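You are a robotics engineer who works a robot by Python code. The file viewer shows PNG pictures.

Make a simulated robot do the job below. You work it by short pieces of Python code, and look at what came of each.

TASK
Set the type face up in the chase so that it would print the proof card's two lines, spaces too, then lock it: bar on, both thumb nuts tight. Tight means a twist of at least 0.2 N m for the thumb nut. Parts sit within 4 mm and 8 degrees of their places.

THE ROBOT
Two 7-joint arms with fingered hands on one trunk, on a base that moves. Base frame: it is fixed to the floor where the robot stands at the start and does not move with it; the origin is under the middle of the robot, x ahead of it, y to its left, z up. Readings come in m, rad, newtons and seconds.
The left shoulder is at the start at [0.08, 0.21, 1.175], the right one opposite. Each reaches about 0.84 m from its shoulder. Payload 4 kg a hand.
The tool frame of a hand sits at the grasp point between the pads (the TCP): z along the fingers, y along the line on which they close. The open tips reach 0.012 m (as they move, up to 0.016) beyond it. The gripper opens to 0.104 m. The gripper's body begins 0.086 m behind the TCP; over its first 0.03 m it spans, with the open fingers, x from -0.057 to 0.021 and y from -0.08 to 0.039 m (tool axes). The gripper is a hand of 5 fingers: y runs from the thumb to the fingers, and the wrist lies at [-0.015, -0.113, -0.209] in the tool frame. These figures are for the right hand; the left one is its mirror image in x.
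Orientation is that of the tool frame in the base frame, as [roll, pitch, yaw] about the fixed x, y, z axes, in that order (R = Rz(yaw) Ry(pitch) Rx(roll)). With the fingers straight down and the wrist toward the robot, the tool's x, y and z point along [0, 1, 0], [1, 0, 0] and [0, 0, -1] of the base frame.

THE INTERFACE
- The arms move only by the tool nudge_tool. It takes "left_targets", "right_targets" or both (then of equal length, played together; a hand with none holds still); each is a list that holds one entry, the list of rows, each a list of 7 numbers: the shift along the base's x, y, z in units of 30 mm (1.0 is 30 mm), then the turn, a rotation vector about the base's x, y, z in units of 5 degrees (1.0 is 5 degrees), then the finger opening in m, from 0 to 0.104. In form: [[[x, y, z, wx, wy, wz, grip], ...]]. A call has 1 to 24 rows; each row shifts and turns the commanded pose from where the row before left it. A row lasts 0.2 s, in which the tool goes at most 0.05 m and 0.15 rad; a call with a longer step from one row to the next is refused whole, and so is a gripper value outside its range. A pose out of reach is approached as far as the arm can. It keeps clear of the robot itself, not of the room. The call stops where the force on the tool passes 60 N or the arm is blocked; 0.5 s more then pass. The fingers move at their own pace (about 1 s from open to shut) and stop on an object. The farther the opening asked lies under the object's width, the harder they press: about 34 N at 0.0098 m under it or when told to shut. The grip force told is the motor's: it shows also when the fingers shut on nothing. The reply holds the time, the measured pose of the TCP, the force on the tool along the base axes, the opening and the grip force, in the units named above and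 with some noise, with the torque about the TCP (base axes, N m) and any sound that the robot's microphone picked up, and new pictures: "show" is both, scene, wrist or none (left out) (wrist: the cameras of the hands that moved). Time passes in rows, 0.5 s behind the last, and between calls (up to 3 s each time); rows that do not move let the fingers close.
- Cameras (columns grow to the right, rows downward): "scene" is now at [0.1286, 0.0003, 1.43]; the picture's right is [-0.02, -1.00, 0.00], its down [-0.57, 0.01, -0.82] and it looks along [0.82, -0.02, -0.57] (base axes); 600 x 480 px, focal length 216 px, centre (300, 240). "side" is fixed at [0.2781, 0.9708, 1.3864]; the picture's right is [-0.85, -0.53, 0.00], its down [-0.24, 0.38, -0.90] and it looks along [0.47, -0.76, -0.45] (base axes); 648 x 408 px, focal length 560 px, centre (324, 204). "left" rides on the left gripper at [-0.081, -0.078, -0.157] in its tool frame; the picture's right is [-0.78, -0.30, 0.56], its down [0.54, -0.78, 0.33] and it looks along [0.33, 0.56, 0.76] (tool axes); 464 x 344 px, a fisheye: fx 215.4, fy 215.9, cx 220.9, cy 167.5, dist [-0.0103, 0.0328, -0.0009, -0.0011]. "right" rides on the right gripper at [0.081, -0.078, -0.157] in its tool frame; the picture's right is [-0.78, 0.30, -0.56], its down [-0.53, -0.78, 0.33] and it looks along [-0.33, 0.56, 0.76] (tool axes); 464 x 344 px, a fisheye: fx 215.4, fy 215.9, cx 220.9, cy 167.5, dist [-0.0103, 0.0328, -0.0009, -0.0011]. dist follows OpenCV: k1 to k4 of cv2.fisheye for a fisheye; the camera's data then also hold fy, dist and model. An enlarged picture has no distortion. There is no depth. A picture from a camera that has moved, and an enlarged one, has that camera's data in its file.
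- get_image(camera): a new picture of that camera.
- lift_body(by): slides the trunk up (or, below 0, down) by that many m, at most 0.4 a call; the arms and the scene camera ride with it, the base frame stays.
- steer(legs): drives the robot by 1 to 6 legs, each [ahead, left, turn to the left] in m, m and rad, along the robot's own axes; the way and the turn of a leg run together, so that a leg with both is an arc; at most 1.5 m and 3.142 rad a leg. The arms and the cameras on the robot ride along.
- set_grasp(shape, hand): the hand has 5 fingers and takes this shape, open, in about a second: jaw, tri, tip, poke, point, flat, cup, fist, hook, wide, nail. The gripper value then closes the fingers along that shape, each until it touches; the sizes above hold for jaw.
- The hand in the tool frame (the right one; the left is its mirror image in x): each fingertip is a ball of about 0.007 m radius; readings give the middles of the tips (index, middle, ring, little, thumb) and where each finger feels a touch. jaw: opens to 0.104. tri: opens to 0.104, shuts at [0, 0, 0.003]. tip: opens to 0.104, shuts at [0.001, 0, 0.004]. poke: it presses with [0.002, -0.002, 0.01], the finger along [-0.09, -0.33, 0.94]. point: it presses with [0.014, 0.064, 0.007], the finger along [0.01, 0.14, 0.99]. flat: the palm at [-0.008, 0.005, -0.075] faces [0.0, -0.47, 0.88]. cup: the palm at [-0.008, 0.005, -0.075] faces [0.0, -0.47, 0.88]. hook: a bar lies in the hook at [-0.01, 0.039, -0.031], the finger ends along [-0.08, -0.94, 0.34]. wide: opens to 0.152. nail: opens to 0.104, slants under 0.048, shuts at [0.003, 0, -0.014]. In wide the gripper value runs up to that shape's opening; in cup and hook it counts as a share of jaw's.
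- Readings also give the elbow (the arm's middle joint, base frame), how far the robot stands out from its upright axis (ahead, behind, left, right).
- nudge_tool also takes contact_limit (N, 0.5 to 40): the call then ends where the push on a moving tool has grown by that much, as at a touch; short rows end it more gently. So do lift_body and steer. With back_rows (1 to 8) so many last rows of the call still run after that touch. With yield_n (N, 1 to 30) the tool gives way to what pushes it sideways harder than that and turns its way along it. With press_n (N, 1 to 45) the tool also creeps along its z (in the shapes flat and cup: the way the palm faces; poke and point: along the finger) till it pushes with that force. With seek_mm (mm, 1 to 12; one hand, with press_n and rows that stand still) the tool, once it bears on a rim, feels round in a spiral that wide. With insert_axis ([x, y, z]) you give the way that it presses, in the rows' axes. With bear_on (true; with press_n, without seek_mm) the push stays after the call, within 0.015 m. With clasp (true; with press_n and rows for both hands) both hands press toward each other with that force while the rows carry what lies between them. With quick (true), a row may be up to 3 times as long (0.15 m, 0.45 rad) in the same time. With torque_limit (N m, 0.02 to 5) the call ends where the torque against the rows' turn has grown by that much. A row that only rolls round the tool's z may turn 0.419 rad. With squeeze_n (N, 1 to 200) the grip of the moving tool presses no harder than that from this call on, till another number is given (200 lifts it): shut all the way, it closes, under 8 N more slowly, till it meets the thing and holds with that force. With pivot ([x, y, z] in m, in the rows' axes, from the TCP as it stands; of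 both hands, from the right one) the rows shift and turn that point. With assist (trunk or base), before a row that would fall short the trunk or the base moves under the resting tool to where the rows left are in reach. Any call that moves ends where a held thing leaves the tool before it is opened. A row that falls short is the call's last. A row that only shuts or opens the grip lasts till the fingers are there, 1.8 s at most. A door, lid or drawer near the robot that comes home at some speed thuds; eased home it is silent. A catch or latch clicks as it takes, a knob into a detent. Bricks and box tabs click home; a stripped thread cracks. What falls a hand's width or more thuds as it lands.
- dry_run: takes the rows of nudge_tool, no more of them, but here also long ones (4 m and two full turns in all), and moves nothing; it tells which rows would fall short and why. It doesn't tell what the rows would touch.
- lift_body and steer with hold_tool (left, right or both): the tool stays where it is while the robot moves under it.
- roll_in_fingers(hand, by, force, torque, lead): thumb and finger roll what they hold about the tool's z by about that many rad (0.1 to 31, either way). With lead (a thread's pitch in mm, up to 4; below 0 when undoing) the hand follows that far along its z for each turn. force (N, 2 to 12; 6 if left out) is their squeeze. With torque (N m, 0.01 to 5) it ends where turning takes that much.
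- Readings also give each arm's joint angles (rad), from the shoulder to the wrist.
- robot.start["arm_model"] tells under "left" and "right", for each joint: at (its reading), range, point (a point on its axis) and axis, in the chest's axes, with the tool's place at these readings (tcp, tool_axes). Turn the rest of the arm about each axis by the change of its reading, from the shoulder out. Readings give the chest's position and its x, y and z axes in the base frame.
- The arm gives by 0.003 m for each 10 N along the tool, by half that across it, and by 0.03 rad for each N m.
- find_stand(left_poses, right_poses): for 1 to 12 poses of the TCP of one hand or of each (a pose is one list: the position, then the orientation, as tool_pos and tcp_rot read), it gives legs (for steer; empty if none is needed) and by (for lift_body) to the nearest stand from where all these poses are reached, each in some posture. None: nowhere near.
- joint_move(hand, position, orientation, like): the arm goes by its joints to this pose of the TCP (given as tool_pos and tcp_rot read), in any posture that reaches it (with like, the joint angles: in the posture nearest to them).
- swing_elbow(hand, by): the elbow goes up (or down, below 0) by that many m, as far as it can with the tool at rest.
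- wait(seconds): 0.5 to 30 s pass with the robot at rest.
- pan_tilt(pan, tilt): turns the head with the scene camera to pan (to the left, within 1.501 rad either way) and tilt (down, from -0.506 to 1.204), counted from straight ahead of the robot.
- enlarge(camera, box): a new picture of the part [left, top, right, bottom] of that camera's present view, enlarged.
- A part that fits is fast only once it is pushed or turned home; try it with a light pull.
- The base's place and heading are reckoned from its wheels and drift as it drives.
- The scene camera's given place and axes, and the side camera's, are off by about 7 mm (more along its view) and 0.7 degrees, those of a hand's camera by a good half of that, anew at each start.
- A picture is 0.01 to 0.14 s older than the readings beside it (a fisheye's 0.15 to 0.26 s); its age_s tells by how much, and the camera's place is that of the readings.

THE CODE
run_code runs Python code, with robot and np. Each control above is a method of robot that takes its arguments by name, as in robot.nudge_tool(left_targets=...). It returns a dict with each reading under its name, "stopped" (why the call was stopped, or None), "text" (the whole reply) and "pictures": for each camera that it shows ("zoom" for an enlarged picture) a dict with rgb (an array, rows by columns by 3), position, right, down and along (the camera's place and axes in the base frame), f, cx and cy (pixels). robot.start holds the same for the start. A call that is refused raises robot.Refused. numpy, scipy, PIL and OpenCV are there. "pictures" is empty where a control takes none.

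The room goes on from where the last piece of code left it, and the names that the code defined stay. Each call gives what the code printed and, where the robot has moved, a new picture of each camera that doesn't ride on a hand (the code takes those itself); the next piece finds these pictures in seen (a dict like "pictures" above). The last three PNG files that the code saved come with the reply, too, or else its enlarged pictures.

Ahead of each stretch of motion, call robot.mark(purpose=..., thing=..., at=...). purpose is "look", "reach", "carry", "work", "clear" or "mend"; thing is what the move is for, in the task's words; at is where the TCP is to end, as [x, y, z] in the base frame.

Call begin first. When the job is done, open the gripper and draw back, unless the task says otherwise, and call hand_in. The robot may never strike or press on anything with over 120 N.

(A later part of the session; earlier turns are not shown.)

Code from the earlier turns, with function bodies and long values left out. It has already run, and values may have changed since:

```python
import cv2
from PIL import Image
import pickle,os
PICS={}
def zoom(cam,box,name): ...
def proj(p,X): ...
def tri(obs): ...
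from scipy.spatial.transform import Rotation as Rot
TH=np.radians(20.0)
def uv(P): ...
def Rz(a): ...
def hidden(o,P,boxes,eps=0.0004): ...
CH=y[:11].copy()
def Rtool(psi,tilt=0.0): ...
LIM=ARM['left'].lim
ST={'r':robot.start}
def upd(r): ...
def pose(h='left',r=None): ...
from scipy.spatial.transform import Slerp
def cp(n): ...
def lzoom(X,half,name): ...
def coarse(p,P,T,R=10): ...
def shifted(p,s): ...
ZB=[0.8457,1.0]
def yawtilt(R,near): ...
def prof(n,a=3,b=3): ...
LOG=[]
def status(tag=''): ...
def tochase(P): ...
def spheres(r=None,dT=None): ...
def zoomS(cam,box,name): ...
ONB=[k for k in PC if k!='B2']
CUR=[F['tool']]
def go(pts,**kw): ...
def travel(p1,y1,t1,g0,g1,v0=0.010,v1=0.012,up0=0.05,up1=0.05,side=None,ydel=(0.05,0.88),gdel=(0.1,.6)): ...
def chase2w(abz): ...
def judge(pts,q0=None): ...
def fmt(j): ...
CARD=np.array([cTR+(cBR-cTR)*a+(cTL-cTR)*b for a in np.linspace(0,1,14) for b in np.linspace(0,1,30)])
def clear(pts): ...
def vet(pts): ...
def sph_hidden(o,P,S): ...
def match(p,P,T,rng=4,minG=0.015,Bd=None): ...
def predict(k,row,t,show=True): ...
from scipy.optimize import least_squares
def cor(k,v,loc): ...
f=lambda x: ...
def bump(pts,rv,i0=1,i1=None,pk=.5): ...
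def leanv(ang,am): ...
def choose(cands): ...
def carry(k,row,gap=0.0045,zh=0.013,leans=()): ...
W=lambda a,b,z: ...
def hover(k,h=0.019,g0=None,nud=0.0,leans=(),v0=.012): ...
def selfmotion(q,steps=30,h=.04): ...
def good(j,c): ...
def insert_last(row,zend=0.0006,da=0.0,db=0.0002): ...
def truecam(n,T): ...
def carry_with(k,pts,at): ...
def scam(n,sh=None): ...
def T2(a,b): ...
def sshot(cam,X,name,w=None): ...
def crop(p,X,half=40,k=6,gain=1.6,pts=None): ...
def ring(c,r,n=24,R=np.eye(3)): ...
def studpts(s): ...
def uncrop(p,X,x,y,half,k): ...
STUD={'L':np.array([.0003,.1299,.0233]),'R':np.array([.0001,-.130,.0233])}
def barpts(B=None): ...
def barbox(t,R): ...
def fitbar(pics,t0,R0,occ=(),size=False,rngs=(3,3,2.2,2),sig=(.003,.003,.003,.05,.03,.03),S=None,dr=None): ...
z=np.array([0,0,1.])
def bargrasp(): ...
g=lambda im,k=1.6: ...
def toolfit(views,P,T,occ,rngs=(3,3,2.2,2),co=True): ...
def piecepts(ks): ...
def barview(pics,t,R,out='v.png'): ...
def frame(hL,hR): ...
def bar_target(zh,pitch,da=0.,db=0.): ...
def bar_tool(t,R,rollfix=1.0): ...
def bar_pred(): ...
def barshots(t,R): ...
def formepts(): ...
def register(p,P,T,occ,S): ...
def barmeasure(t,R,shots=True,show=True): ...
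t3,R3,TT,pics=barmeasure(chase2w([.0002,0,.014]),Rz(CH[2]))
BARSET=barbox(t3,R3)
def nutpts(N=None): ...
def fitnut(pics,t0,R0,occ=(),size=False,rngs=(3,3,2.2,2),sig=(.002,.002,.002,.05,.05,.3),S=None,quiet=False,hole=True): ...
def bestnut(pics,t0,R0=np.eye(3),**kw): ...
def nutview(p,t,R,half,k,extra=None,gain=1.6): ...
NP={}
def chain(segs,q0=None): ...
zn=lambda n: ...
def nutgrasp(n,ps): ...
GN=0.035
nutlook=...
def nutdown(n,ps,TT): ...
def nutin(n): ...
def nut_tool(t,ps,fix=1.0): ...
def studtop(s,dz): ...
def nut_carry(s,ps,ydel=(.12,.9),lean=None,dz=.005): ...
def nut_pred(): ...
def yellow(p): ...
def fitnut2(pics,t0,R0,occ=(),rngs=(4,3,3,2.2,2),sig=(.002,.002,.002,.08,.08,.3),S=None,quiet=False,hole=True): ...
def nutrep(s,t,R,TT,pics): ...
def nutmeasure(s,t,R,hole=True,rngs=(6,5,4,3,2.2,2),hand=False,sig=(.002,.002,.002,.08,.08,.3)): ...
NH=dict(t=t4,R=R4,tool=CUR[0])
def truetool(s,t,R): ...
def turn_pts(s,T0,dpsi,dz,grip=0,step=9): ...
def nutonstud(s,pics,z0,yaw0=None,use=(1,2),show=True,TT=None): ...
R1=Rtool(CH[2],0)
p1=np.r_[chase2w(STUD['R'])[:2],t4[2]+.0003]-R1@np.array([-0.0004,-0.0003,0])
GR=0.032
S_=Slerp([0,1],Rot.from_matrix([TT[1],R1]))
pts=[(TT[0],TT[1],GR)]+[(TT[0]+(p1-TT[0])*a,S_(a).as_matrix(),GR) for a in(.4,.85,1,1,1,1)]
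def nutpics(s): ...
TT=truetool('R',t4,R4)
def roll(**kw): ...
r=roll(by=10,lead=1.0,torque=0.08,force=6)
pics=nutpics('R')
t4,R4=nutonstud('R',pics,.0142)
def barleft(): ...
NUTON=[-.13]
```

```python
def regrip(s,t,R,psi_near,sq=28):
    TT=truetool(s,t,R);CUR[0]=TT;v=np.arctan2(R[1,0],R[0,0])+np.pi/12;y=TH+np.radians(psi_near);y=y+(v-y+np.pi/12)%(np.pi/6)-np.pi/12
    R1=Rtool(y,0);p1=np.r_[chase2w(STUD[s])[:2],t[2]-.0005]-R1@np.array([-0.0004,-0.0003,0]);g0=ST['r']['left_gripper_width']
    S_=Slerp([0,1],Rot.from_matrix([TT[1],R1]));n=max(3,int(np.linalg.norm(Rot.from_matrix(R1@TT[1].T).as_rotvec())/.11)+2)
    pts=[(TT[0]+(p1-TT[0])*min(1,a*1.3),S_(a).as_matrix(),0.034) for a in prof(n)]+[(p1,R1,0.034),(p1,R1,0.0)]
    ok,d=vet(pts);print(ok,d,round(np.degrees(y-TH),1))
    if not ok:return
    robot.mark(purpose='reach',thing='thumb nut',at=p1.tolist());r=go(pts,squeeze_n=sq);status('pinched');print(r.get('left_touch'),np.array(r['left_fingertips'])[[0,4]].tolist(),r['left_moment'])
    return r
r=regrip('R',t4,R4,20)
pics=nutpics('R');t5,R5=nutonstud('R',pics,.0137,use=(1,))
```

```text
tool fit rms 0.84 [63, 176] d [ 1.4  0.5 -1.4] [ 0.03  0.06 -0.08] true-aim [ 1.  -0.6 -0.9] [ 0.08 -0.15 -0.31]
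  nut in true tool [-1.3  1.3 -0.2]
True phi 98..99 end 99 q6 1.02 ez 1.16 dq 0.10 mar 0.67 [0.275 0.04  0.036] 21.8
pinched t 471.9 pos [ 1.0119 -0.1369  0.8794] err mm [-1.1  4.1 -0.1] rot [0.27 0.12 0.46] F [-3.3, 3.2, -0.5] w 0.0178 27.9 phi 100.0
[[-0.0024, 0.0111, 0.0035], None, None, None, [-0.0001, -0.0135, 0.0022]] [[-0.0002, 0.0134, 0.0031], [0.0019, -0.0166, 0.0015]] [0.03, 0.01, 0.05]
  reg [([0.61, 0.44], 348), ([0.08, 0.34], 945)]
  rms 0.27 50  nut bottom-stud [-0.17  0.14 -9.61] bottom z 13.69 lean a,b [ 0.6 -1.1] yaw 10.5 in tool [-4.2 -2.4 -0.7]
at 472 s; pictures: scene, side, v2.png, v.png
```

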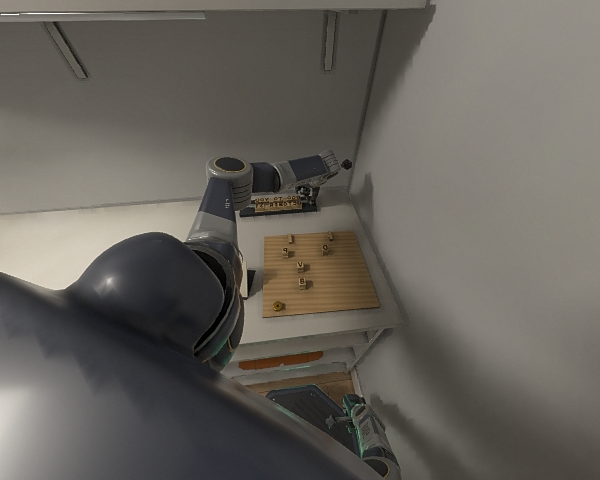

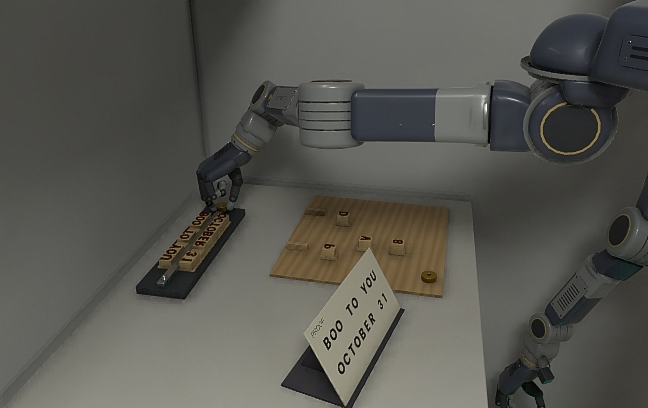

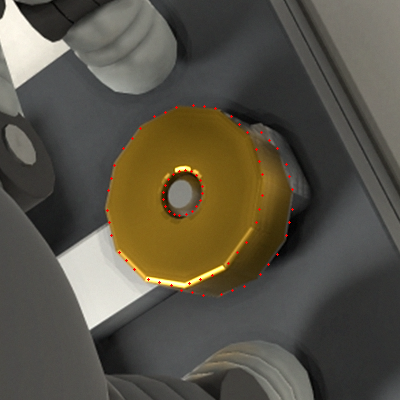

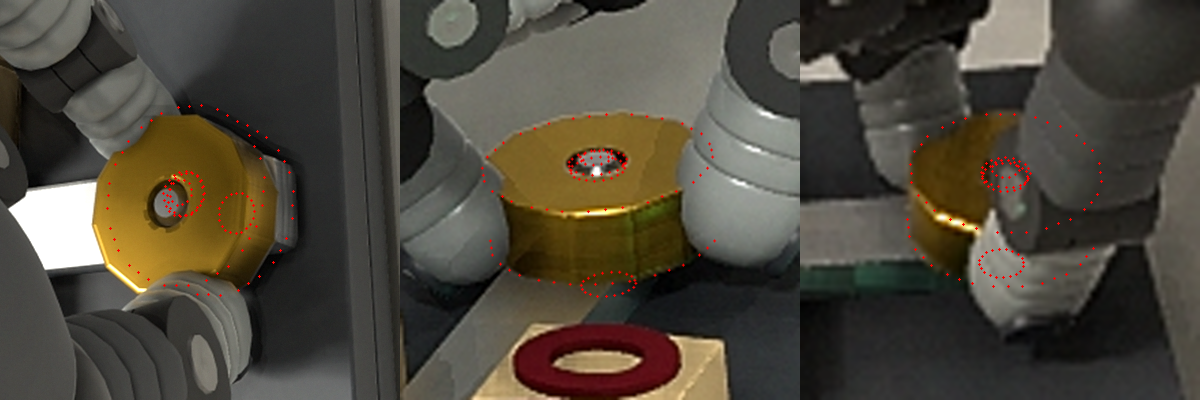

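```python
def wturn(s,deg,lim,step=2.0):
    T0=CUR[0];c=chase2w(STUD[s]);pts=[]
    for a in np.arange(step,deg+.01,step):
        D=Rz(np.radians(-a));pts.append((c+D@(T0[0]-c),D@T0[1],0))
    ok,d=vet(pts);print(ok,d,len(pts))
    if not ok:return
    robot.mark(purpose='work',thing='thumb nut',at=pts[-1][0].tolist());r=go(pts,torque_limit=lim)
    p,R=pose();F_=np.array(r['left_wrist_force']);M=np.array(r['left_moment'])+np.cross(p-c,F_)
    print('psi',round(np.degrees(yawtilt(R,ST['yaw'])[0]-TH),1),'F',F_,'M',r['left_moment'],'about stud',round(M[2],3),'w',r['left_gripper_width'],r['left_gripper_force'],r.get('left_touch'),np.array(r['left_fingertips'])[[0,4]].tolist(),[l for l in r['text'].split('\n') if not l.startswith(('left_','right_','chest','trunk','robot x','stands','head','left joints'))])
    return r
r=wturn('R',44,0.26)
pics=nutpics('R');t5,R5=nutonstud('R',pics,.0137,use=(1,))
```

```text
True phi 95..99 end 95 q6 0.83 ez 1.15 dq 0.06 mar 0.66 [0.261 0.042 0.025] 22
STOPPED stopped in row 22 (left hand): the held thing left the tool; the commanded pose is now the measured one
psi -18.5 F [3.7 2.9 3. ] M [0.01, -0.03, 0.0] about stud -0.018 w 0.0079 13.8 [None, None, None, None, [-0.003, -0.004, 0.0039]] [[-0.0002, 0.0137, 0.0033], [0.0038, -0.0018, 0.0004]] ['t: 478.7', 'stopped in row 22 (left hand): the held thing left the tool; the commanded pose is now the measured one']
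  reg [([-0.32, 0.78], 107), ([2.9, 1.78], 650)]
  rms 0.12 5  nut bottom-stud [-0.    0.01 -9.12] bottom z 14.18 lean a,b [ 0. -0.] yaw 8.9 in tool [-7.  -3.1  2.7]
at 479 s; pictures: scene, side, v.png
```

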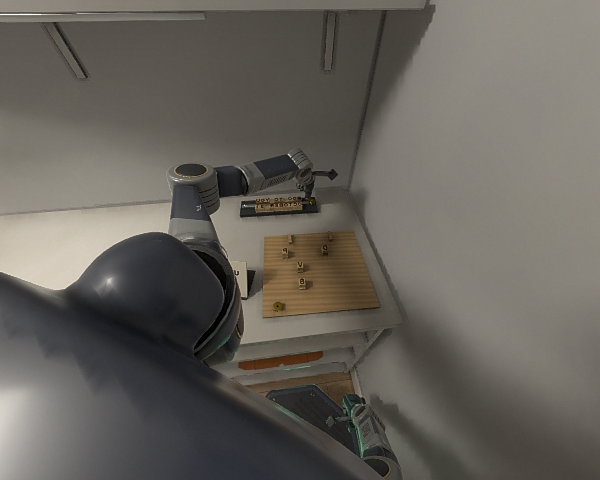

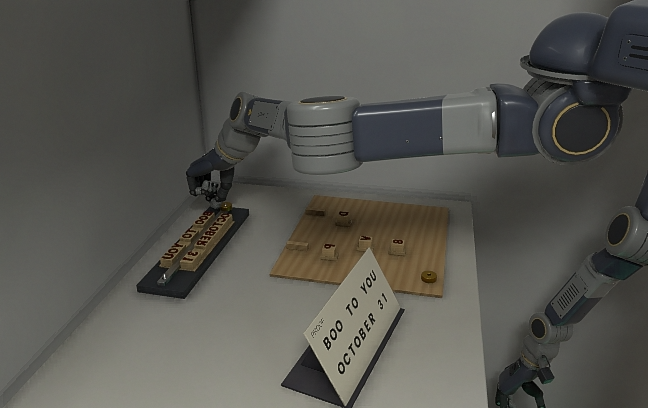

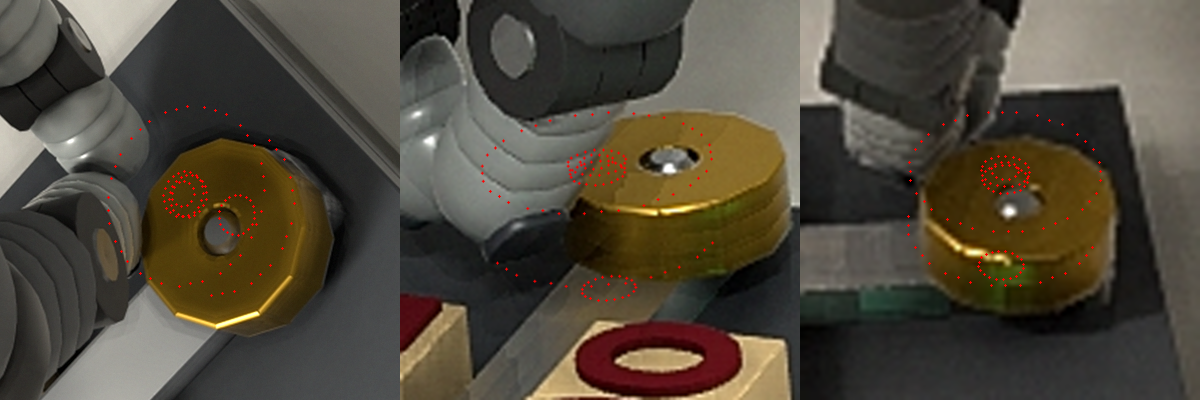

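```python
CH_OLD=CH.copy();t3c=tochase(t3);R3c=Rz(CH[2]).T@R3
a=scam('sd_n',(.6,.4));b=scam('sc_n',(.08,.33));X0=t5-z*.005
XR_,res=tri([(a,*uncrop(a,X0,267,160,66,3)),(b,*uncrop(b,X0,217,203,40,5))]);print('R stud now',np.round(tochase(XR_)*1000,1),res)
XL=chase2w(STUD['L']);sshot('side',chase2w([0,.10,.015]),'sd_bl');sshot('side',chase2w([0,-.07,.015]),'sd_br');sshot('scene',chase2w([0,0,.015]),'sc_b')
Image.fromarray(np.vstack([np.hstack([g(PICS['sd_br']['rgb']),g(PICS['sd_bl']['rgb'])]),np.hstack([crop(scam('sd_bl',(.3,.4)),XL,half=40,k=6,pts=studpts('L'))[:,:480],crop(scam('sc_b',(.08,.33)),XL,half=28,k=6,pts=studpts('L'),gain=1.3).repeat(1,0)[:336,:336].copy() if False else cv2.resize(crop(scam('sc_b',(.08,.33)),XL,half=30,k=8,pts=studpts('L'),gain=1.3),(480,480)),np.zeros((480,336,3),np.uint8)])])).save('v.png')
```

```text
R stud now [  -8.  -130.3   24.1] [0.4 0.4]
at 479 s; pictures: v.png
```

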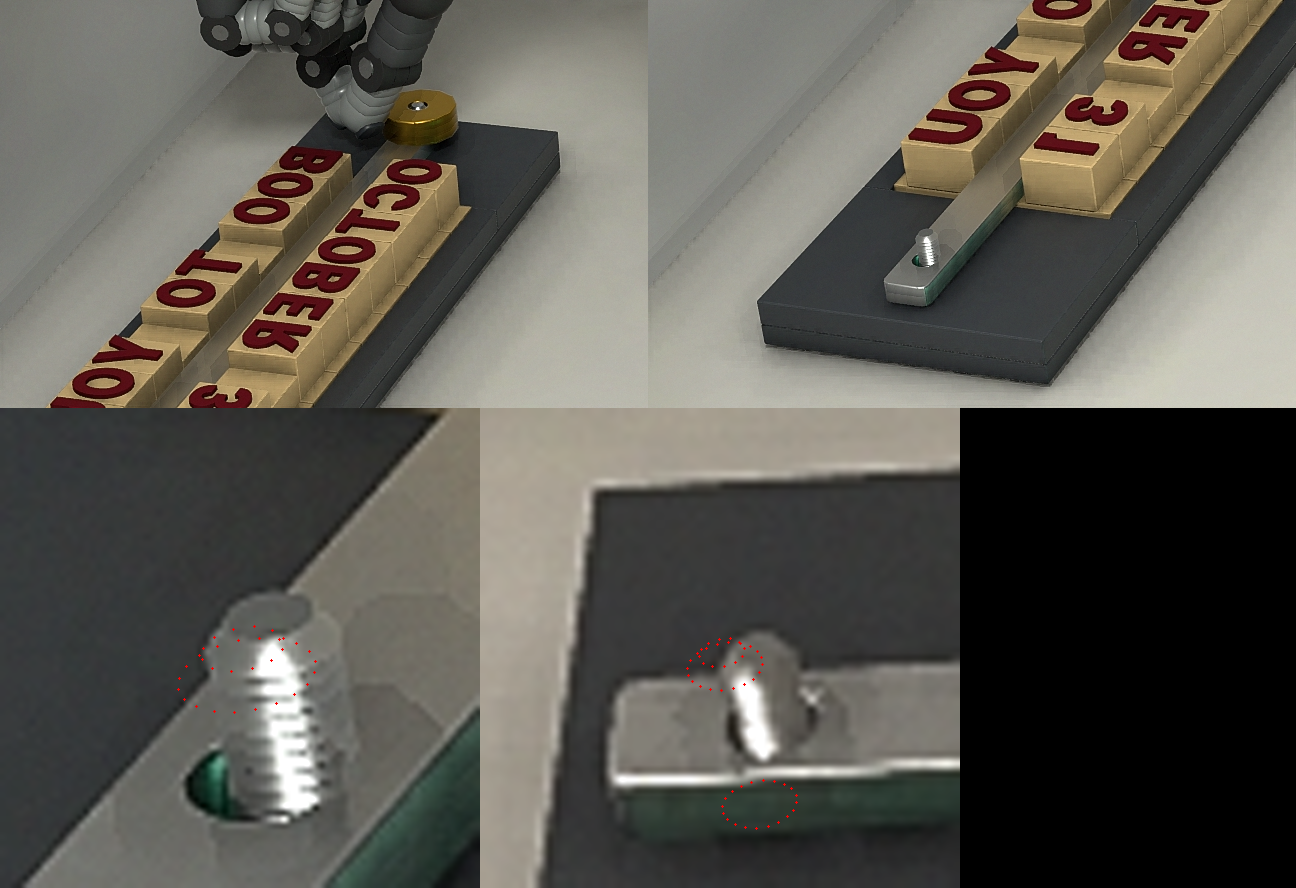

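```python
def setCH(x,y,a):
    global t3,R3,BARSET
    CH[0],CH[1],CH[2]=x,y,a;t3=chase2w(t3c);R3=Rz(a)@R3c;BARSET=barbox(t3,R3)
def refitchase(shots=True,rngs=(4,3,2.5,2),extra=()):
    if shots:sshot('side',chase2w([0,.09,.015]),'sd_bl');sshot('side',chase2w([0,-.07,.015]),'sd_br');sshot('scene',chase2w([0,0,.015]),'sc_b')
    pics=[scam('sd_bl',(.3,.4)),scam('sd_br',(.6,.35)),scam('sc_b',(.08,.3))];S=spheres();c0=CH.copy()
    for it,rng in enumerate(rngs):
        P,T,B=formepts();occ=B+BARSET+[(chase2w([0,b,.019]),np.eye(3),np.array([.0135,.0135,.007])) for b in NUTON];M=[];c=np.r_[CH[:2],0]
        for p in pics:
            H_,W_=p['rgb'].shape[:2];q=proj(p,P);i=np.where((q[:,0]>4)&(q[:,1]>4)&(q[:,0]<W_-4)&(q[:,1]<H_-4))[0];i=i[~hidden(p['position'],P[i],occ,.0002)];i=i[~sph_hidden(p['position'],P[i],S)]
            pp=shifted(p,coarse(p,P[i],T[i],8)) if it==0 else p
            m,nn,ok,w=match(pp,P[i],T[i],rng,0.02);M.append((p,i[ok],m[ok],nn[ok],w[ok]))
        f=lambda x:np.concatenate([((proj(p,c+(P[i]-c)@Rz(x[2]).T+[x[0],x[1],0])-m)*nn).sum(1)*w for p,i,m,nn,w in M])
        s=least_squares(f,np.zeros(3),loss='cauchy',f_scale=.6,x_scale=[1e-3,1e-3,.01]);setCH(CH[0]+s.x[0],CH[1]+s.x[1],CH[2]+s.x[2])
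    print('  chase rms %.2f'%np.sqrt(np.mean(s.fun**2)),[len(m[1]) for m in M],'moved',np.round(Rz(TH).T[:2,:2]@(CH[:2]-c0[:2])*1000,1),round(np.degrees(CH[2]-c0[2]),2),'total',np.round(Rz(TH).T[:2,:2]@(CH[:2]-CH_OLD[:2])*1000,1),round(np.degrees(CH[2]-CH_OLD[2]),2))
    Image.fromarray(np.hstack([cv2.resize(crop(pics[i],chase2w(STUD[s_]-[0,0,.005]),half=h_,k=4,pts=studpts(s_),gain=1.5),(320,320)) for i,s_,h_ in((0,'L',40),(2,'L',30),(1,'R',50),(2,'R',36))])).save('v.png')
    return pics
a=scam('sd_bl',(.3,.4));b=scam('sc_b',(.08,.33))
XL_,res=tri([(a,*uncrop(a,XL,271,615-408,40,6)),(b,*uncrop(b,XL,762-480,648-408,30,8))]);print(np.round(tochase(XL_)*1000,1),res)
d=XL_-XR_;yaw=np.arctan2(-d[0],d[1]);mid=(XL_+XR_)/2;setCH(mid[0],mid[1],yaw);pics=refitchase(shots=False)
print(np.round(tochase(pose()[0])*1000,1),ST['r']['left_gripper_width'])
```

```text
[  0.6 126.7  23. ] [0.1 0.1]
  chase rms 0.47 [470, 497, 1025] moved [ 0.4 -0.9] 0.22 total [-3.3 -2.7] -1.69
[  12.2 -121.4   26. ] 0.0079
at 479 s; pictures: v.png
```

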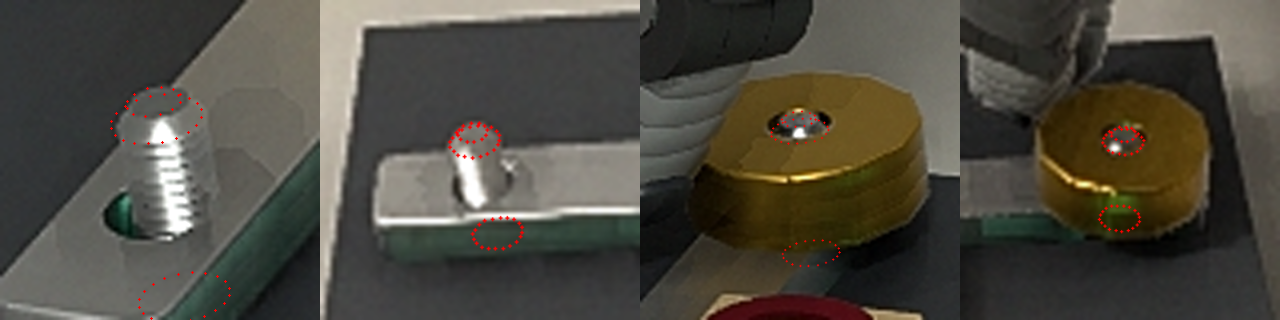

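```python
CUR[0]=pose();ST['yaw']=yawtilt(CUR[0][1],TH)[0];away=Rz(CH[2])@np.array([.8,.6,0])
def n1_hover(ps,ydel,lean):
    p1,R1,y1=nutgrasp('n1',ps);p0,R0=CUR[0];cur=CUR[0];first=[(p0+away*.002+z*.004,R0,0),(p0+away*.003+z*.012,R0,0)];CUR[0]=first[-1][:2]
    pts=travel(p1+z*.030,y1,0,GN,GN,v0=.012,v1=0,up0=.04,up1=.035,ydel=ydel);CUR[0]=cur
    pts=first+pts+[(p1+z*(.018+d),R1,GN) for d in(.002,0,0,0)]
    return (bump(pts,leanv(*lean),i0=3,i1=len(pts)-5) if lean else pts),p1,R1,y1
best=[]
for ps in(-105,-135,-165):
    for yd in((.05,.88),(.03,.7)):
        for lean in(None,(45,14),(340,14)):
            pts,p1,R1,y1=n1_hover(ps,yd,lean);j=judge(pts+[(p1,R1,0)]);c=clear(pts[::2]+[(p1,R1,0)]);Q=j['Q'];m=np.minimum(Q-LIM[:,0],LIM[:,1]-Q).min(0);print(ps,yd,lean,good(j,c),fmt(j),c,'j',m.argmin()+1,len(pts))
```

```text
-105 (0.05, 0.88) None False phi 85..129 end 129 q6 0.40 ez 1.14 dq 0.43 mar 0.03 [0.037 0.102 0.021] j 1 22
-105 (0.05, 0.88) (45, 14) False phi 84..128 end 128 q6 0.41 ez 1.13 dq 0.48 mar 0.04 [0.037 0.102 0.021] j 1 22
-105 (0.05, 0.88) (340, 14) False phi 95..129 end 129 q6 0.40 ez 1.15 dq 0.45 mar 0.05 [0.037 0.102 0.021] j 1 22
-105 (0.03, 0.7) None False phi 79..129 end 129 q6 0.40 ez 1.11 dq 0.48 mar 0.03 [0.037 0.102 0.021] j 1 24
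-105 (0.03, 0.7) (45, 14) False phi 79..130 end 130 q6 0.39 ez 1.11 dq 0.63 mar 0.05 [0.037 0.102 0.021] j 1 24
-105 (0.03, 0.7) (340, 14) False phi 87..128 end 128 q6 0.41 ez 1.15 dq 0.50 mar 0.03 [0.037 0.102 0.021] j 1 24
-135 (0.05, 0.88) None False phi 79..95 end 86 q6 0.85 ez 1.10 dq 0.17 mar 0.03 [0.039 0.102 0.021] j 1 26
-135 (0.05, 0.88) (45, 14) False phi 77..95 end 86 q6 0.85 ez 1.09 dq 0.15 mar 0.03 [0.039 0.102 0.021] j 1 26
-135 (0.05, 0.88) (340, 14) False phi 85..96 end 86 q6 0.85 ez 1.11 dq 0.14 mar 0.03 [0.039 0.102 0.021] j 1 26
-135 (0.03, 0.7) None True phi 76..99 end 99 q6 0.85 ez 1.09 dq 0.34 mar 0.08 [0.039 0.102 0.021] j 1 28
-135 (0.03, 0.7) (45, 14) False phi 74..95 end 86 q6 0.85 ez 1.08 dq 0.19 mar 0.03 [0.039 0.102 0.021] j 1 28
-135 (0.03, 0.7) (340, 14) False phi 81..95 end 87 q6 0.85 ez 1.11 dq 0.16 mar 0.03 [0.039 0.102 0.021] j 1 28
-165 (0.05, 0.88) None True phi 78..95 end 79 q6 0.85 ez 1.08 dq 0.18 mar 0.26 [0.054 0.102 0.021] j 1 29
-165 (0.05, 0.88) (45, 14) True phi 76..95 end 76 q6 0.85 ez 1.07 dq 0.18 mar 0.26 [0.054 0.102 0.021] j 1 29
-165 (0.05, 0.88) (340, 14) True phi 84..95 end 84 q6 0.85 ez 1.10 dq 0.15 mar 0.28 [0.054 0.102 0.021] j 1 29
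-165 (0.03, 0.7) None True phi 75..95 end 75 q6 0.85 ez 1.07 dq 0.20 mar 0.22 [0.054 0.102 0.021] j 6 32
-165 (0.03, 0.7) (45, 14) False phi 73..95 end 73 q6 0.85 ez 1.06 dq 0.19 mar 0.17 [0.054 0.102 0.021] j 6 32
-165 (0.03, 0.7) (340, 14) True phi 80..95 end 80 q6 0.85 ez 1.09 dq 0.17 mar 0.27 [0.054 0.102 0.021] j 1 32
at 479 s; pictures: none, as the robot has not moved
```

```python
ptsH,p1,R1,y1=n1_hover(-165,(.05,.88),(340,14));j=judge(ptsH+[(p1,R1,0)]);qn=j['Q'][-1];cur=CUR[0];yw=ST['yaw'];nh=dict(NH)
CUR[0]=(p1,R1);ST['yaw']=y1;NH=dict(t=NP['n1'][0],R=np.eye(3),tool=(p1,R1))
try:
    for ps in(0,30):
        for yd in((.15,.97),(.25,.98)):
            for lean in(None,(45,14),(20,16)):
                pts=nut_carry('L',ps,yd,lean);j2=judge(pts,q0=qn);c=clear(pts[::2]+pts[-1:]);Q=j2['Q'];m=np.minimum(Q-LIM[:,0],LIM[:,1]-Q).min(0);print(ps,yd,lean,good(j2,c),fmt(j2),c,'j',m.argmin()+1,len(pts))
finally:CUR[0]=cur;ST['yaw']=yw;NH=nh
```

```text
0 (0.15, 0.97) None True phi 83..109 end 109 q6 0.72 ez 1.10 dq 0.21 mar 0.11 [0.027 0.266 0.036] j 1 34
0 (0.15, 0.97) (45, 14) True phi 84..107 end 107 q6 0.75 ez 1.10 dq 0.19 mar 0.25 [0.028 0.266 0.036] j 1 34
0 (0.15, 0.97) (20, 16) True phi 84..101 end 101 q6 0.81 ez 1.10 dq 0.17 mar 0.23 [0.028 0.266 0.036] j 1 34
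0 (0.25, 0.98) None True phi 84..112 end 112 q6 0.70 ez 1.10 dq 0.23 mar 0.19 [0.04  0.266 0.036] j 1 35
0 (0.25, 0.98) (45, 14) True phi 84..110 end 110 q6 0.72 ez 1.10 dq 0.21 mar 0.27 [0.041 0.266 0.036] j 6 35
0 (0.25, 0.98) (20, 16) True phi 84..103 end 103 q6 0.78 ez 1.10 dq 0.19 mar 0.27 [0.041 0.266 0.036] j 1 35
30 (0.15, 0.97) None False phi 83..107 end 107 q6 0.74 ez 1.10 dq 0.22 mar 0.04 [0.025 0.266 0.041] j 1 38
30 (0.15, 0.97) (45, 14) True phi 84..108 end 108 q6 0.86 ez 1.10 dq 0.18 mar 0.20 [0.026 0.266 0.041] j 1 38
30 (0.15, 0.97) (20, 16) True phi 84..100 end 99 q6 0.90 ez 1.10 dq 0.17 mar 0.18 [0.026 0.266 0.041] j 1 38
30 (0.25, 0.98) None True phi 84..112 end 112 q6 0.71 ez 1.10 dq 0.23 mar 0.12 [0.039 0.266 0.041] j 1 39
30 (0.25, 0.98) (45, 14) True phi 84..111 end 111 q6 0.82 ez 1.10 dq 0.20 mar 0.27 [0.039 0.266 0.041] j 1 39
30 (0.25, 0.98) (20, 16) True phi 84..102 end 102 q6 0.86 ez 1.10 dq 0.18 mar 0.24 [0.039 0.266 0.041] j 1 39
at 479 s; pictures: none, as the robot has not moved
```

```python
ok,d=vet(ptsH+[(p1,R1,GN)]);print(ok,d)
if ok:
    robot.mark(purpose='reach',thing='second thumb nut',at=p1.tolist());r=go(ptsH,squeeze_n=8);status('hover n1');print(np.round(r['left_joint angles'],2),r['left_elbow'])
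    TT=nutlook('n1');im1=np.array(Image.open('v.png'));print(ST['r']['left_fingertips'])
    pics=refitchase();Image.fromarray(im1).save('v2.png')
```

```text
True phi 84..95 end 84 q6 0.85 ez 1.10 dq 0.15 mar 0.28 [0.054 0.102 0.021]
hover n1 t 485.4 pos [0.5871 0.0073 0.8851] err mm [-2.1  0.7 -0.2] rot [ 0.44 -0.22  0.07] F [-0.4, 0.4, 0.4] w 0.0345 0.0 phi 84.0
[ 1.58  1.35 -1.77  2.04  1.92 -1.54 -1.64] [0.4781, 0.5074, 1.1119]
  tool fit rms 0.76 [61, 63] d [ 0.6  0.6 -0.4] [0.01 0.01 0.  ] true-aim [-1.7  2.4 -1.2] [ 0.48 -0.24  0.06]
[[-0.0005, 0.0245, 0.0041], [0.0089, -0.0048, -0.0464], [0.0252, -0.0074, -0.0546], [0.0361, -0.0076, -0.0624], [-0.0003, -0.0262, 0.0024]]
  chase rms 0.50 [521, 508, 782] moved [ 0.  -0.1] -0.01 total [-3.3 -2.9] -1.69
at 485 s; pictures: scene, side, v.png, v2.png
```

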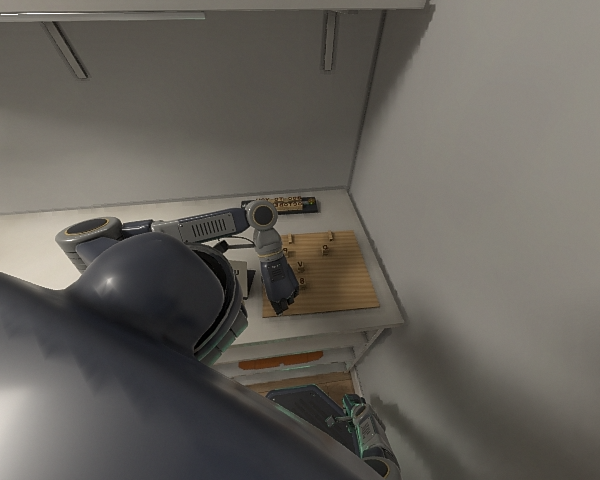

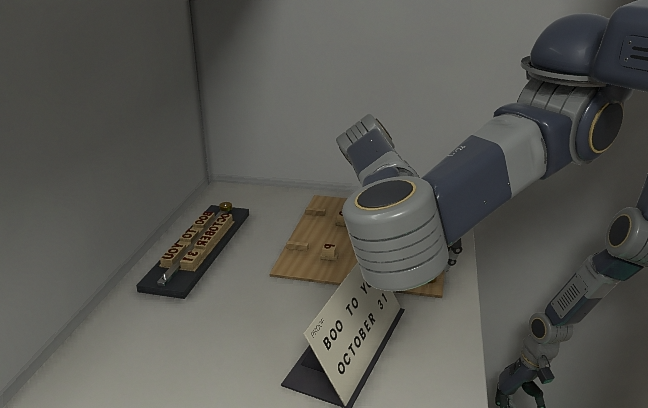

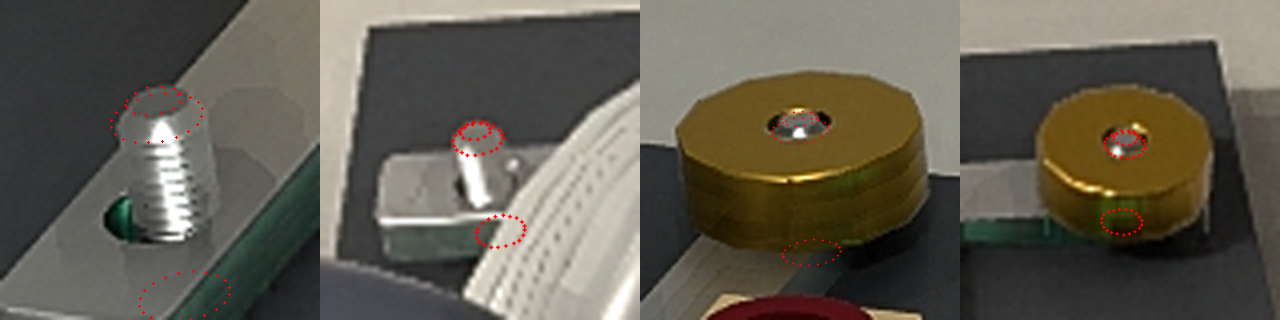

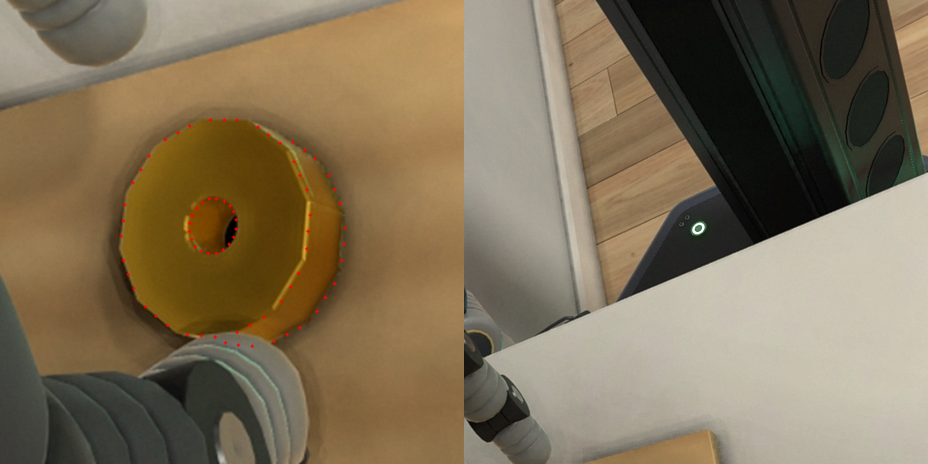

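```python
r=nutdown('n1',-165,TT)
t,R=NP['n1'];lzoom(t,34,'l_n1');zoomS('left',[215,215,335,335],'l_n3');P,T,K,Nn=nutpts();P=t+P@R.T;T=T@R.T;i=(K!=1)|(((cp('l_n1')['position']-P)*(Nn@R.T)).sum(1)>0.01);P2,T2_,B2=piecepts(ONB)
TT=toolfit(['l_n1','l_n3'],np.vstack([P[i],P2]),np.vstack([T[i],T2_]),B2);print(np.round(TT[1].T@(t-TT[0])*1000,1),np.array(ST['r']['left_fingertips'])[[0,4]].tolist())
Image.fromarray(nutview(truecam('l_n1',TT),t,R,200,1,gain=1.8)).save('v.png');os.remove('l_n1.png');os.remove('l_n3.png')
```

```text
STOPPED stopped in row 7 (left hand): the force on the tool changed by as much as was asked; the commanded pose now lies on the row's line, as far along as the tool got
down t 487.3 pos [0.5881 0.004  0.8694] err mm [ 0.2 -2.   4.1] rot [-0.04  0.26  0.13] F [0.0, -0.2, -1.2] w 0.0348 0.0 phi 84.0
stopped in row 7 (left hand): the force on the tool changed by as much as was asked; the commanded pose now lies on the row's line, as far along as the tool got None 14.07051975631779
  tool fit rms 0.82 [63, 14] d [ 0.8  1.  -1.2] [ 0.01  0.   -0.  ] true-aim [ 0.4  1.4 -1. ] [-0.04  0.08 -0.03]
[-1.3 -0.2  4.1] [[-0.0005, 0.0245, 0.0041], [-0.0003, -0.0262, 0.0024]]
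at 487 s; pictures: scene, side, v.png
```

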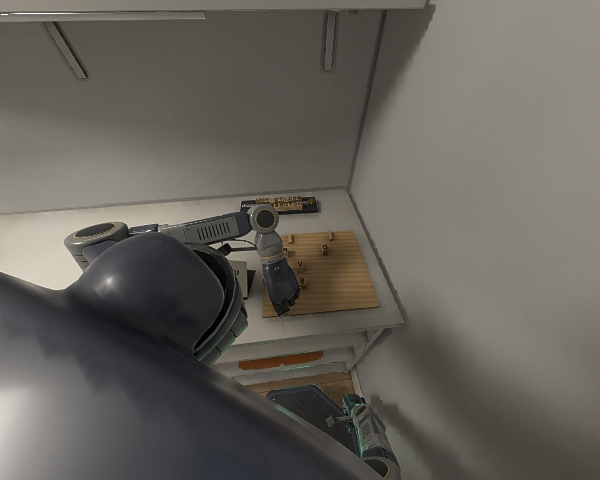

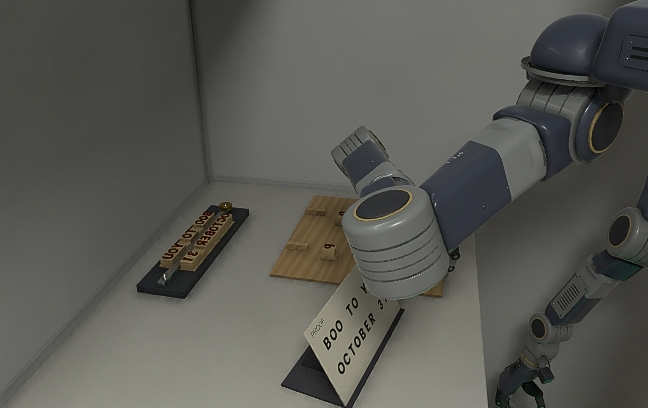

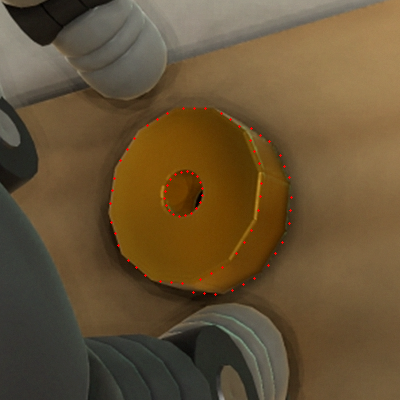

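```python
CUR[0]=TT;p0,R0=TT;p1=p0-R0[:,0]*.0007-z*.0006
r=go([(p1,R0,GN),(p1,R0,GN),(p1,R0,GN),(p1,R0,0.0)],squeeze_n=8,press_n=2.0);CUR[0]=pose();status('grasp');print(r.get('left_touch'),np.array(r['left_fingertips'])[[0,4]].tolist(),(pose()[0][2]-ZB[0])*1000)
def nutinhand(t,R,z_fixed=True):
    lzoom(t,34,'l_n1');os.remove('l_n1.png');TT=PICS['l_n1']['tool'];p=truecam('l_n1',TT);S=spheres(dT=TT)
    res=[fitnut2([(p,True,1)],t,R@Rz(np.radians(a)),S=S,sig=(.003,.003,.0003,.03,.03,.3),rngs=(9,7,5,3,2.2,2),quiet=True) for a in(0,10,20)];t,R,rms,n=min(res,key=lambda r_:r_[2]/r_[3]**.5)
    print('  rms',round(rms,2),n,'in tool',np.round(TT[1].T@(t-TT[0])*1000,1),'lean',np.round(np.degrees(R[:2,2]),1));Image.fromarray(nutview(p,t,R,200,1,gain=1.8)).save('v.png');return t,R,TT
t4,R4,TT=nutinhand(*NP['n1'])
```

```text
grasp t 489.4 pos [0.5884 0.0051 0.8685] err mm [-0.1 -0.8  0.7] rot [ 0.04 -0.08  0.03] F [0.0, 0.7, -0.5] w 0.0218 8.2 phi 84.0
[[0.0003, 0.0132, 0.005], None, None, None, [-0.0009, -0.0114, 0.0024]] [[-0.0007, 0.0173, 0.0034], [-0.0003, -0.0167, 0.0032]] 13.170519756317889
  rms 0.6 54 in tool [0.7 1.5 5.4] lean [-0.6 -2.9]
at 489 s; pictures: scene, side, v.png
```

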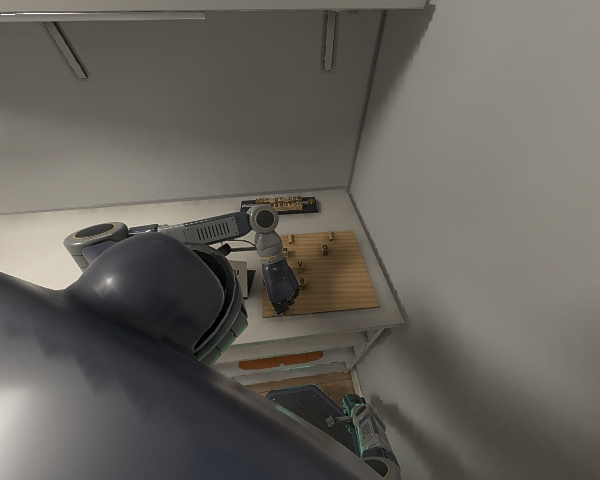

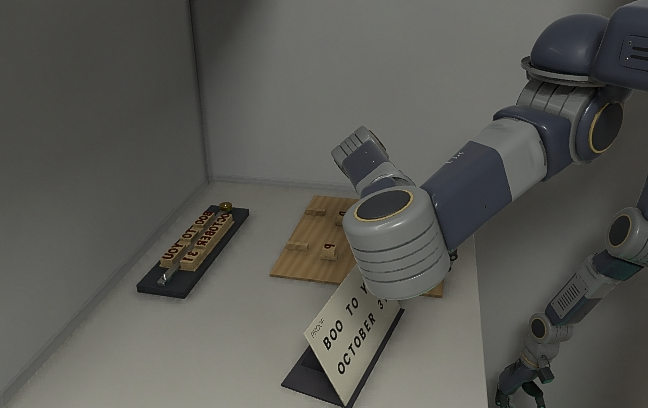

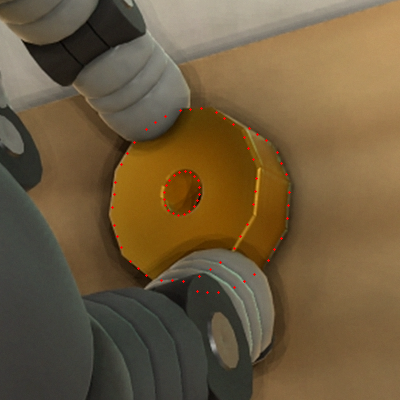

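```python
imA=np.array(zoomS('left',[214,154,282,222],'l_a')['rgb']);os.remove('l_a.png')
p0,R0=CUR[0];robot.mark(purpose='carry',thing='second thumb nut',at=studtop('L',0).tolist())
r=go([(p0+z*d,R0,0) for d in(.003,.009,.012,.012,.012,.012)]);status('lifted');print(r.get('left_touch'),np.array(r['left_fingertips'])[[0,4]].tolist(),r.get('left_mean force'))
imB=np.array(zoomS('left',[214,154,282,222],'l_a')['rgb']);os.remove('l_a.png')
Image.fromarray(np.hstack([g(imA,1.7),g(imB,1.7)])).save('v2.png')
```

```text
lifted t 490.7 pos [0.5883 0.0053 0.8813] err mm [-0.2  0.2  0.8] rot [0. 0. 0.] F [-0.8, 0.3, -0.2] w 0.0205 7.5 phi 84.0
[[0.0, 0.0122, 0.0051], None, None, None, [-0.001, -0.0125, 0.0033]] [[-0.0007, 0.0173, 0.0034], [-0.0003, -0.0167, 0.0032]] [0.01, 0.21, -0.43]
at 491 s; pictures: scene, side, v2.png
```

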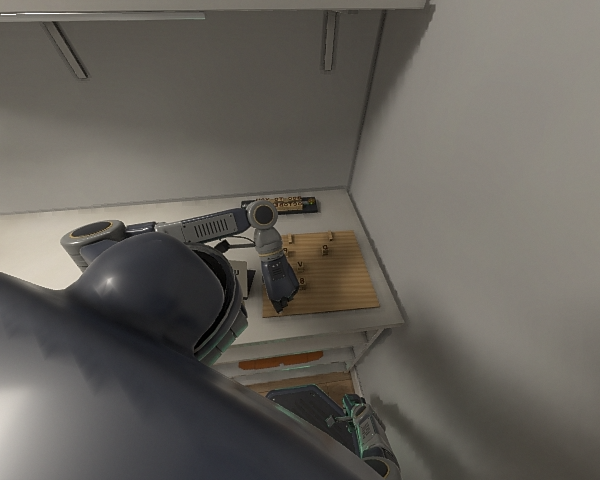

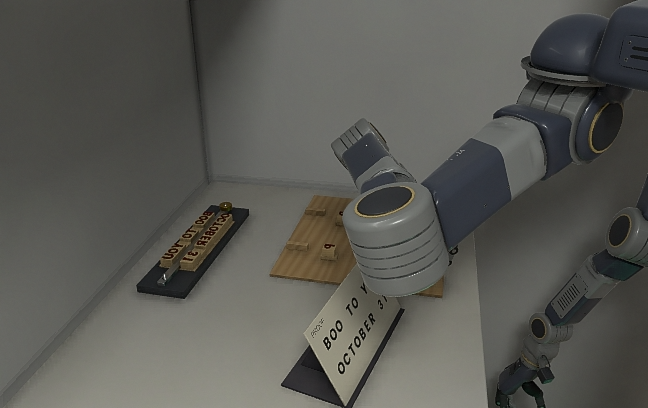

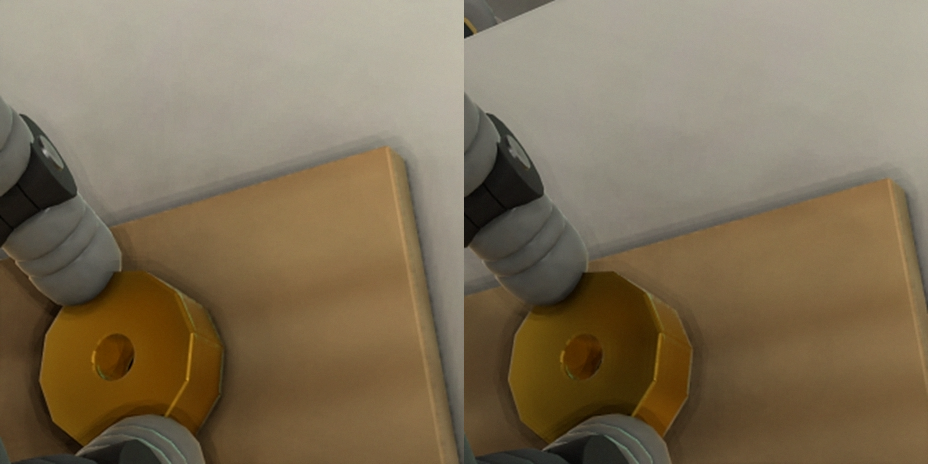

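```python
pT,RT=CUR[0];NH=dict(t=pT+RT@np.array([-0.0008,0.0003,0.0045]),R=R4.copy(),tool=(pT,RT));NH['R']=Rz(np.arctan2(R4[1,0],R4[0,0]))
pts=nut_carry('L',30,(.25,.98),(20,16),dz=.006)[1:];ok,d=vet(pts);print(ok,d,len(pts))
if ok:
    r=go(pts);status('carried');print(r.get('left_touch'),np.array(r['left_fingertips'])[[0,4]].tolist(),r.get('left_mean force'))
    t4,R4,TT,pics=nutmeasure('L',*nut_pred(),rngs=(9,7,5,4,3,2.2,2))
```

```text
True phi 83..103 end 102 q6 0.86 ez 1.10 dq 0.18 mar 0.24 [0.037 0.265 0.043] 38
STOPPED stopped in row 8 (left hand): the held thing left the tool; the commanded pose is now the measured one
carried t 492.6 pos [0.6765 0.027  0.9389] err mm [-281.9 -197.2   38.7] rot [  0.37  -1.93 170.31] F [0.4, 0.1, 0.3] w 0.0052 0.1 phi 84.0
None [[-0.0003, 0.0108, 0.0037], [-0.0007, -0.0117, 0.0034]] None
  reg [([0.16, 0.32], 524), ([0.07, 0.24], 791)]
Traceback (most recent call last):
  File "code179", line 6, in <module>
    t4,R4,TT,pics=nutmeasure('L',*nut_pred(),rngs=(9,7,5,4,3,2.2,2))
                  ~~~~~~~~~~^^^^^^^^^^^^^^^^^^^^^^^^^^^^^^^^^^^^^^^^
  File "code162", line 8, in nutmeasure
    res=[fitnut2(pics[1:],t,R@Rz(np.radians(a)),occ=B,S=S,rngs=rngs,hole=hole,quiet=True,sig=sig) for a in(0,10,20)];b=min(res,key=lambda r_:r_[2]/r_[3]**.5)
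         ~~~~~~~^^^^^^^^^^^^^^^^^^^^^^^^^^^^^^^^^^^^^^^^^^^^^^^^^^^^^^^^^^^^^^^^^^^^^^^^^^^^^^^^^
  File "code161", line 22, in fitnut2
    r0=f(x);J=np.stack([(f(x+1e-5*e)-r0)/1e-5 for e in np.eye(6)],1);dx=np.zeros(6)
  File "code161", line 21, in f
    P=mod(x)[0];return np.concatenate([((proj(p,P[i])-q)*nn).sum(1)*w for p,i,q,nn,w in M])
                       ~~~~~~~~~~~~~~^^^^^^^^^^^^^^^^^^^^^^^^^^^^^^^^^^^^^^^^^^^^^^^^^^^^^^
ValueError: need at least one array to concatenate
at 493 s; pictures: scene, side, 1448_zoom.png, 1450_zoom.png, 1452_zoom.png
```

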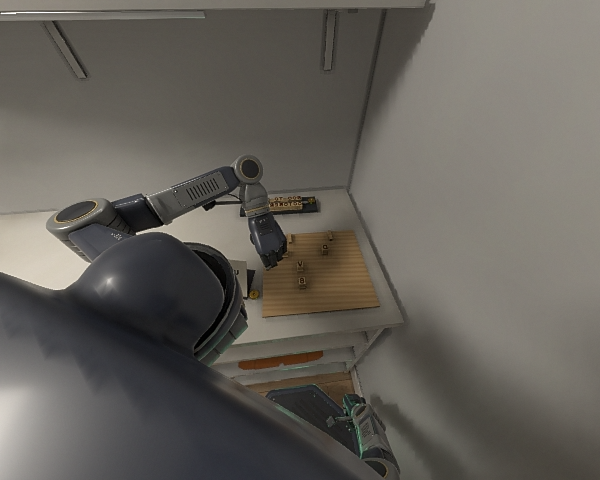

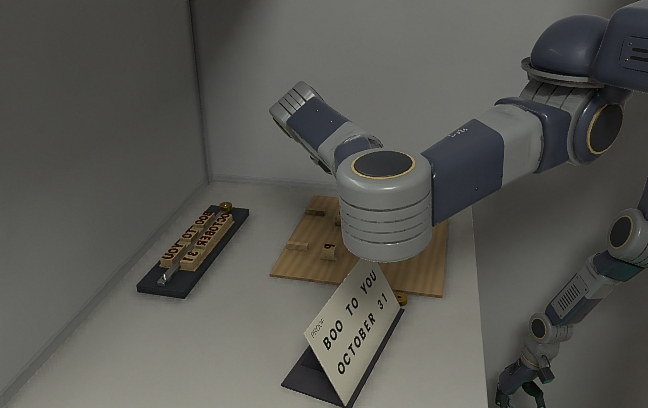

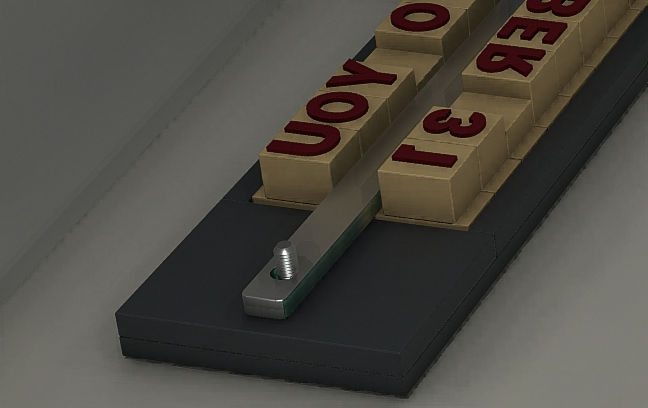

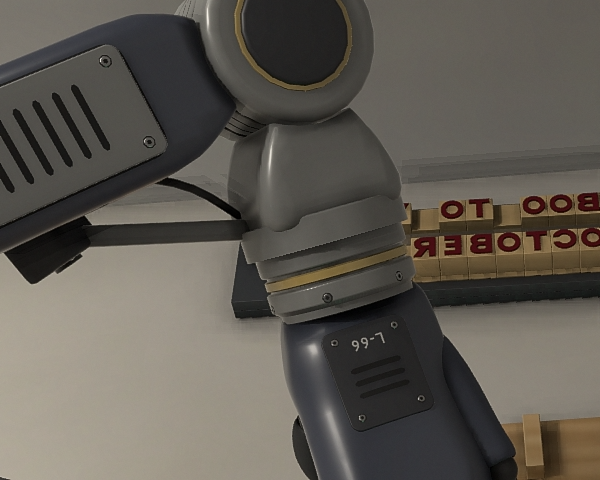

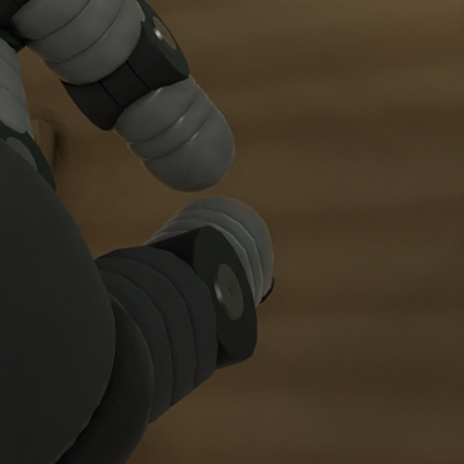

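```python
a=zoom('side',[350,266,458,334],'sd_x');b=zoom('scene',[205,250,305,330],'sc_x');os.remove('sd_x.png');os.remove('sc_x.png')
Image.fromarray(np.hstack([np.pad(g(a['rgb']),((0,72),(0,0),(0,0))),g(b['rgb'],1.4)])).save('v.png')
p=robot.get_image(camera='left')['pictures']['left'];Image.fromarray(g(p['rgb'],1.5)).resize((928,688)).save('v2.png')
print(np.round(uv(CARD.mean(0)),3),CARD.shape,np.round([uv(c) for c in CARD[[0,-1]]],3));U_=np.array([uv(c) for c in CARD]);print(U_.min(0),U_.max(0))
```

```text
[0.679 0.193 0.901] (420, 3) [[0.682 0.079 0.949]
 [0.676 0.307 0.853]]
[0.628  0.0788 0.853 ] [0.7301 0.307  0.9491]
at 493 s; pictures: v.png, v2.png
```

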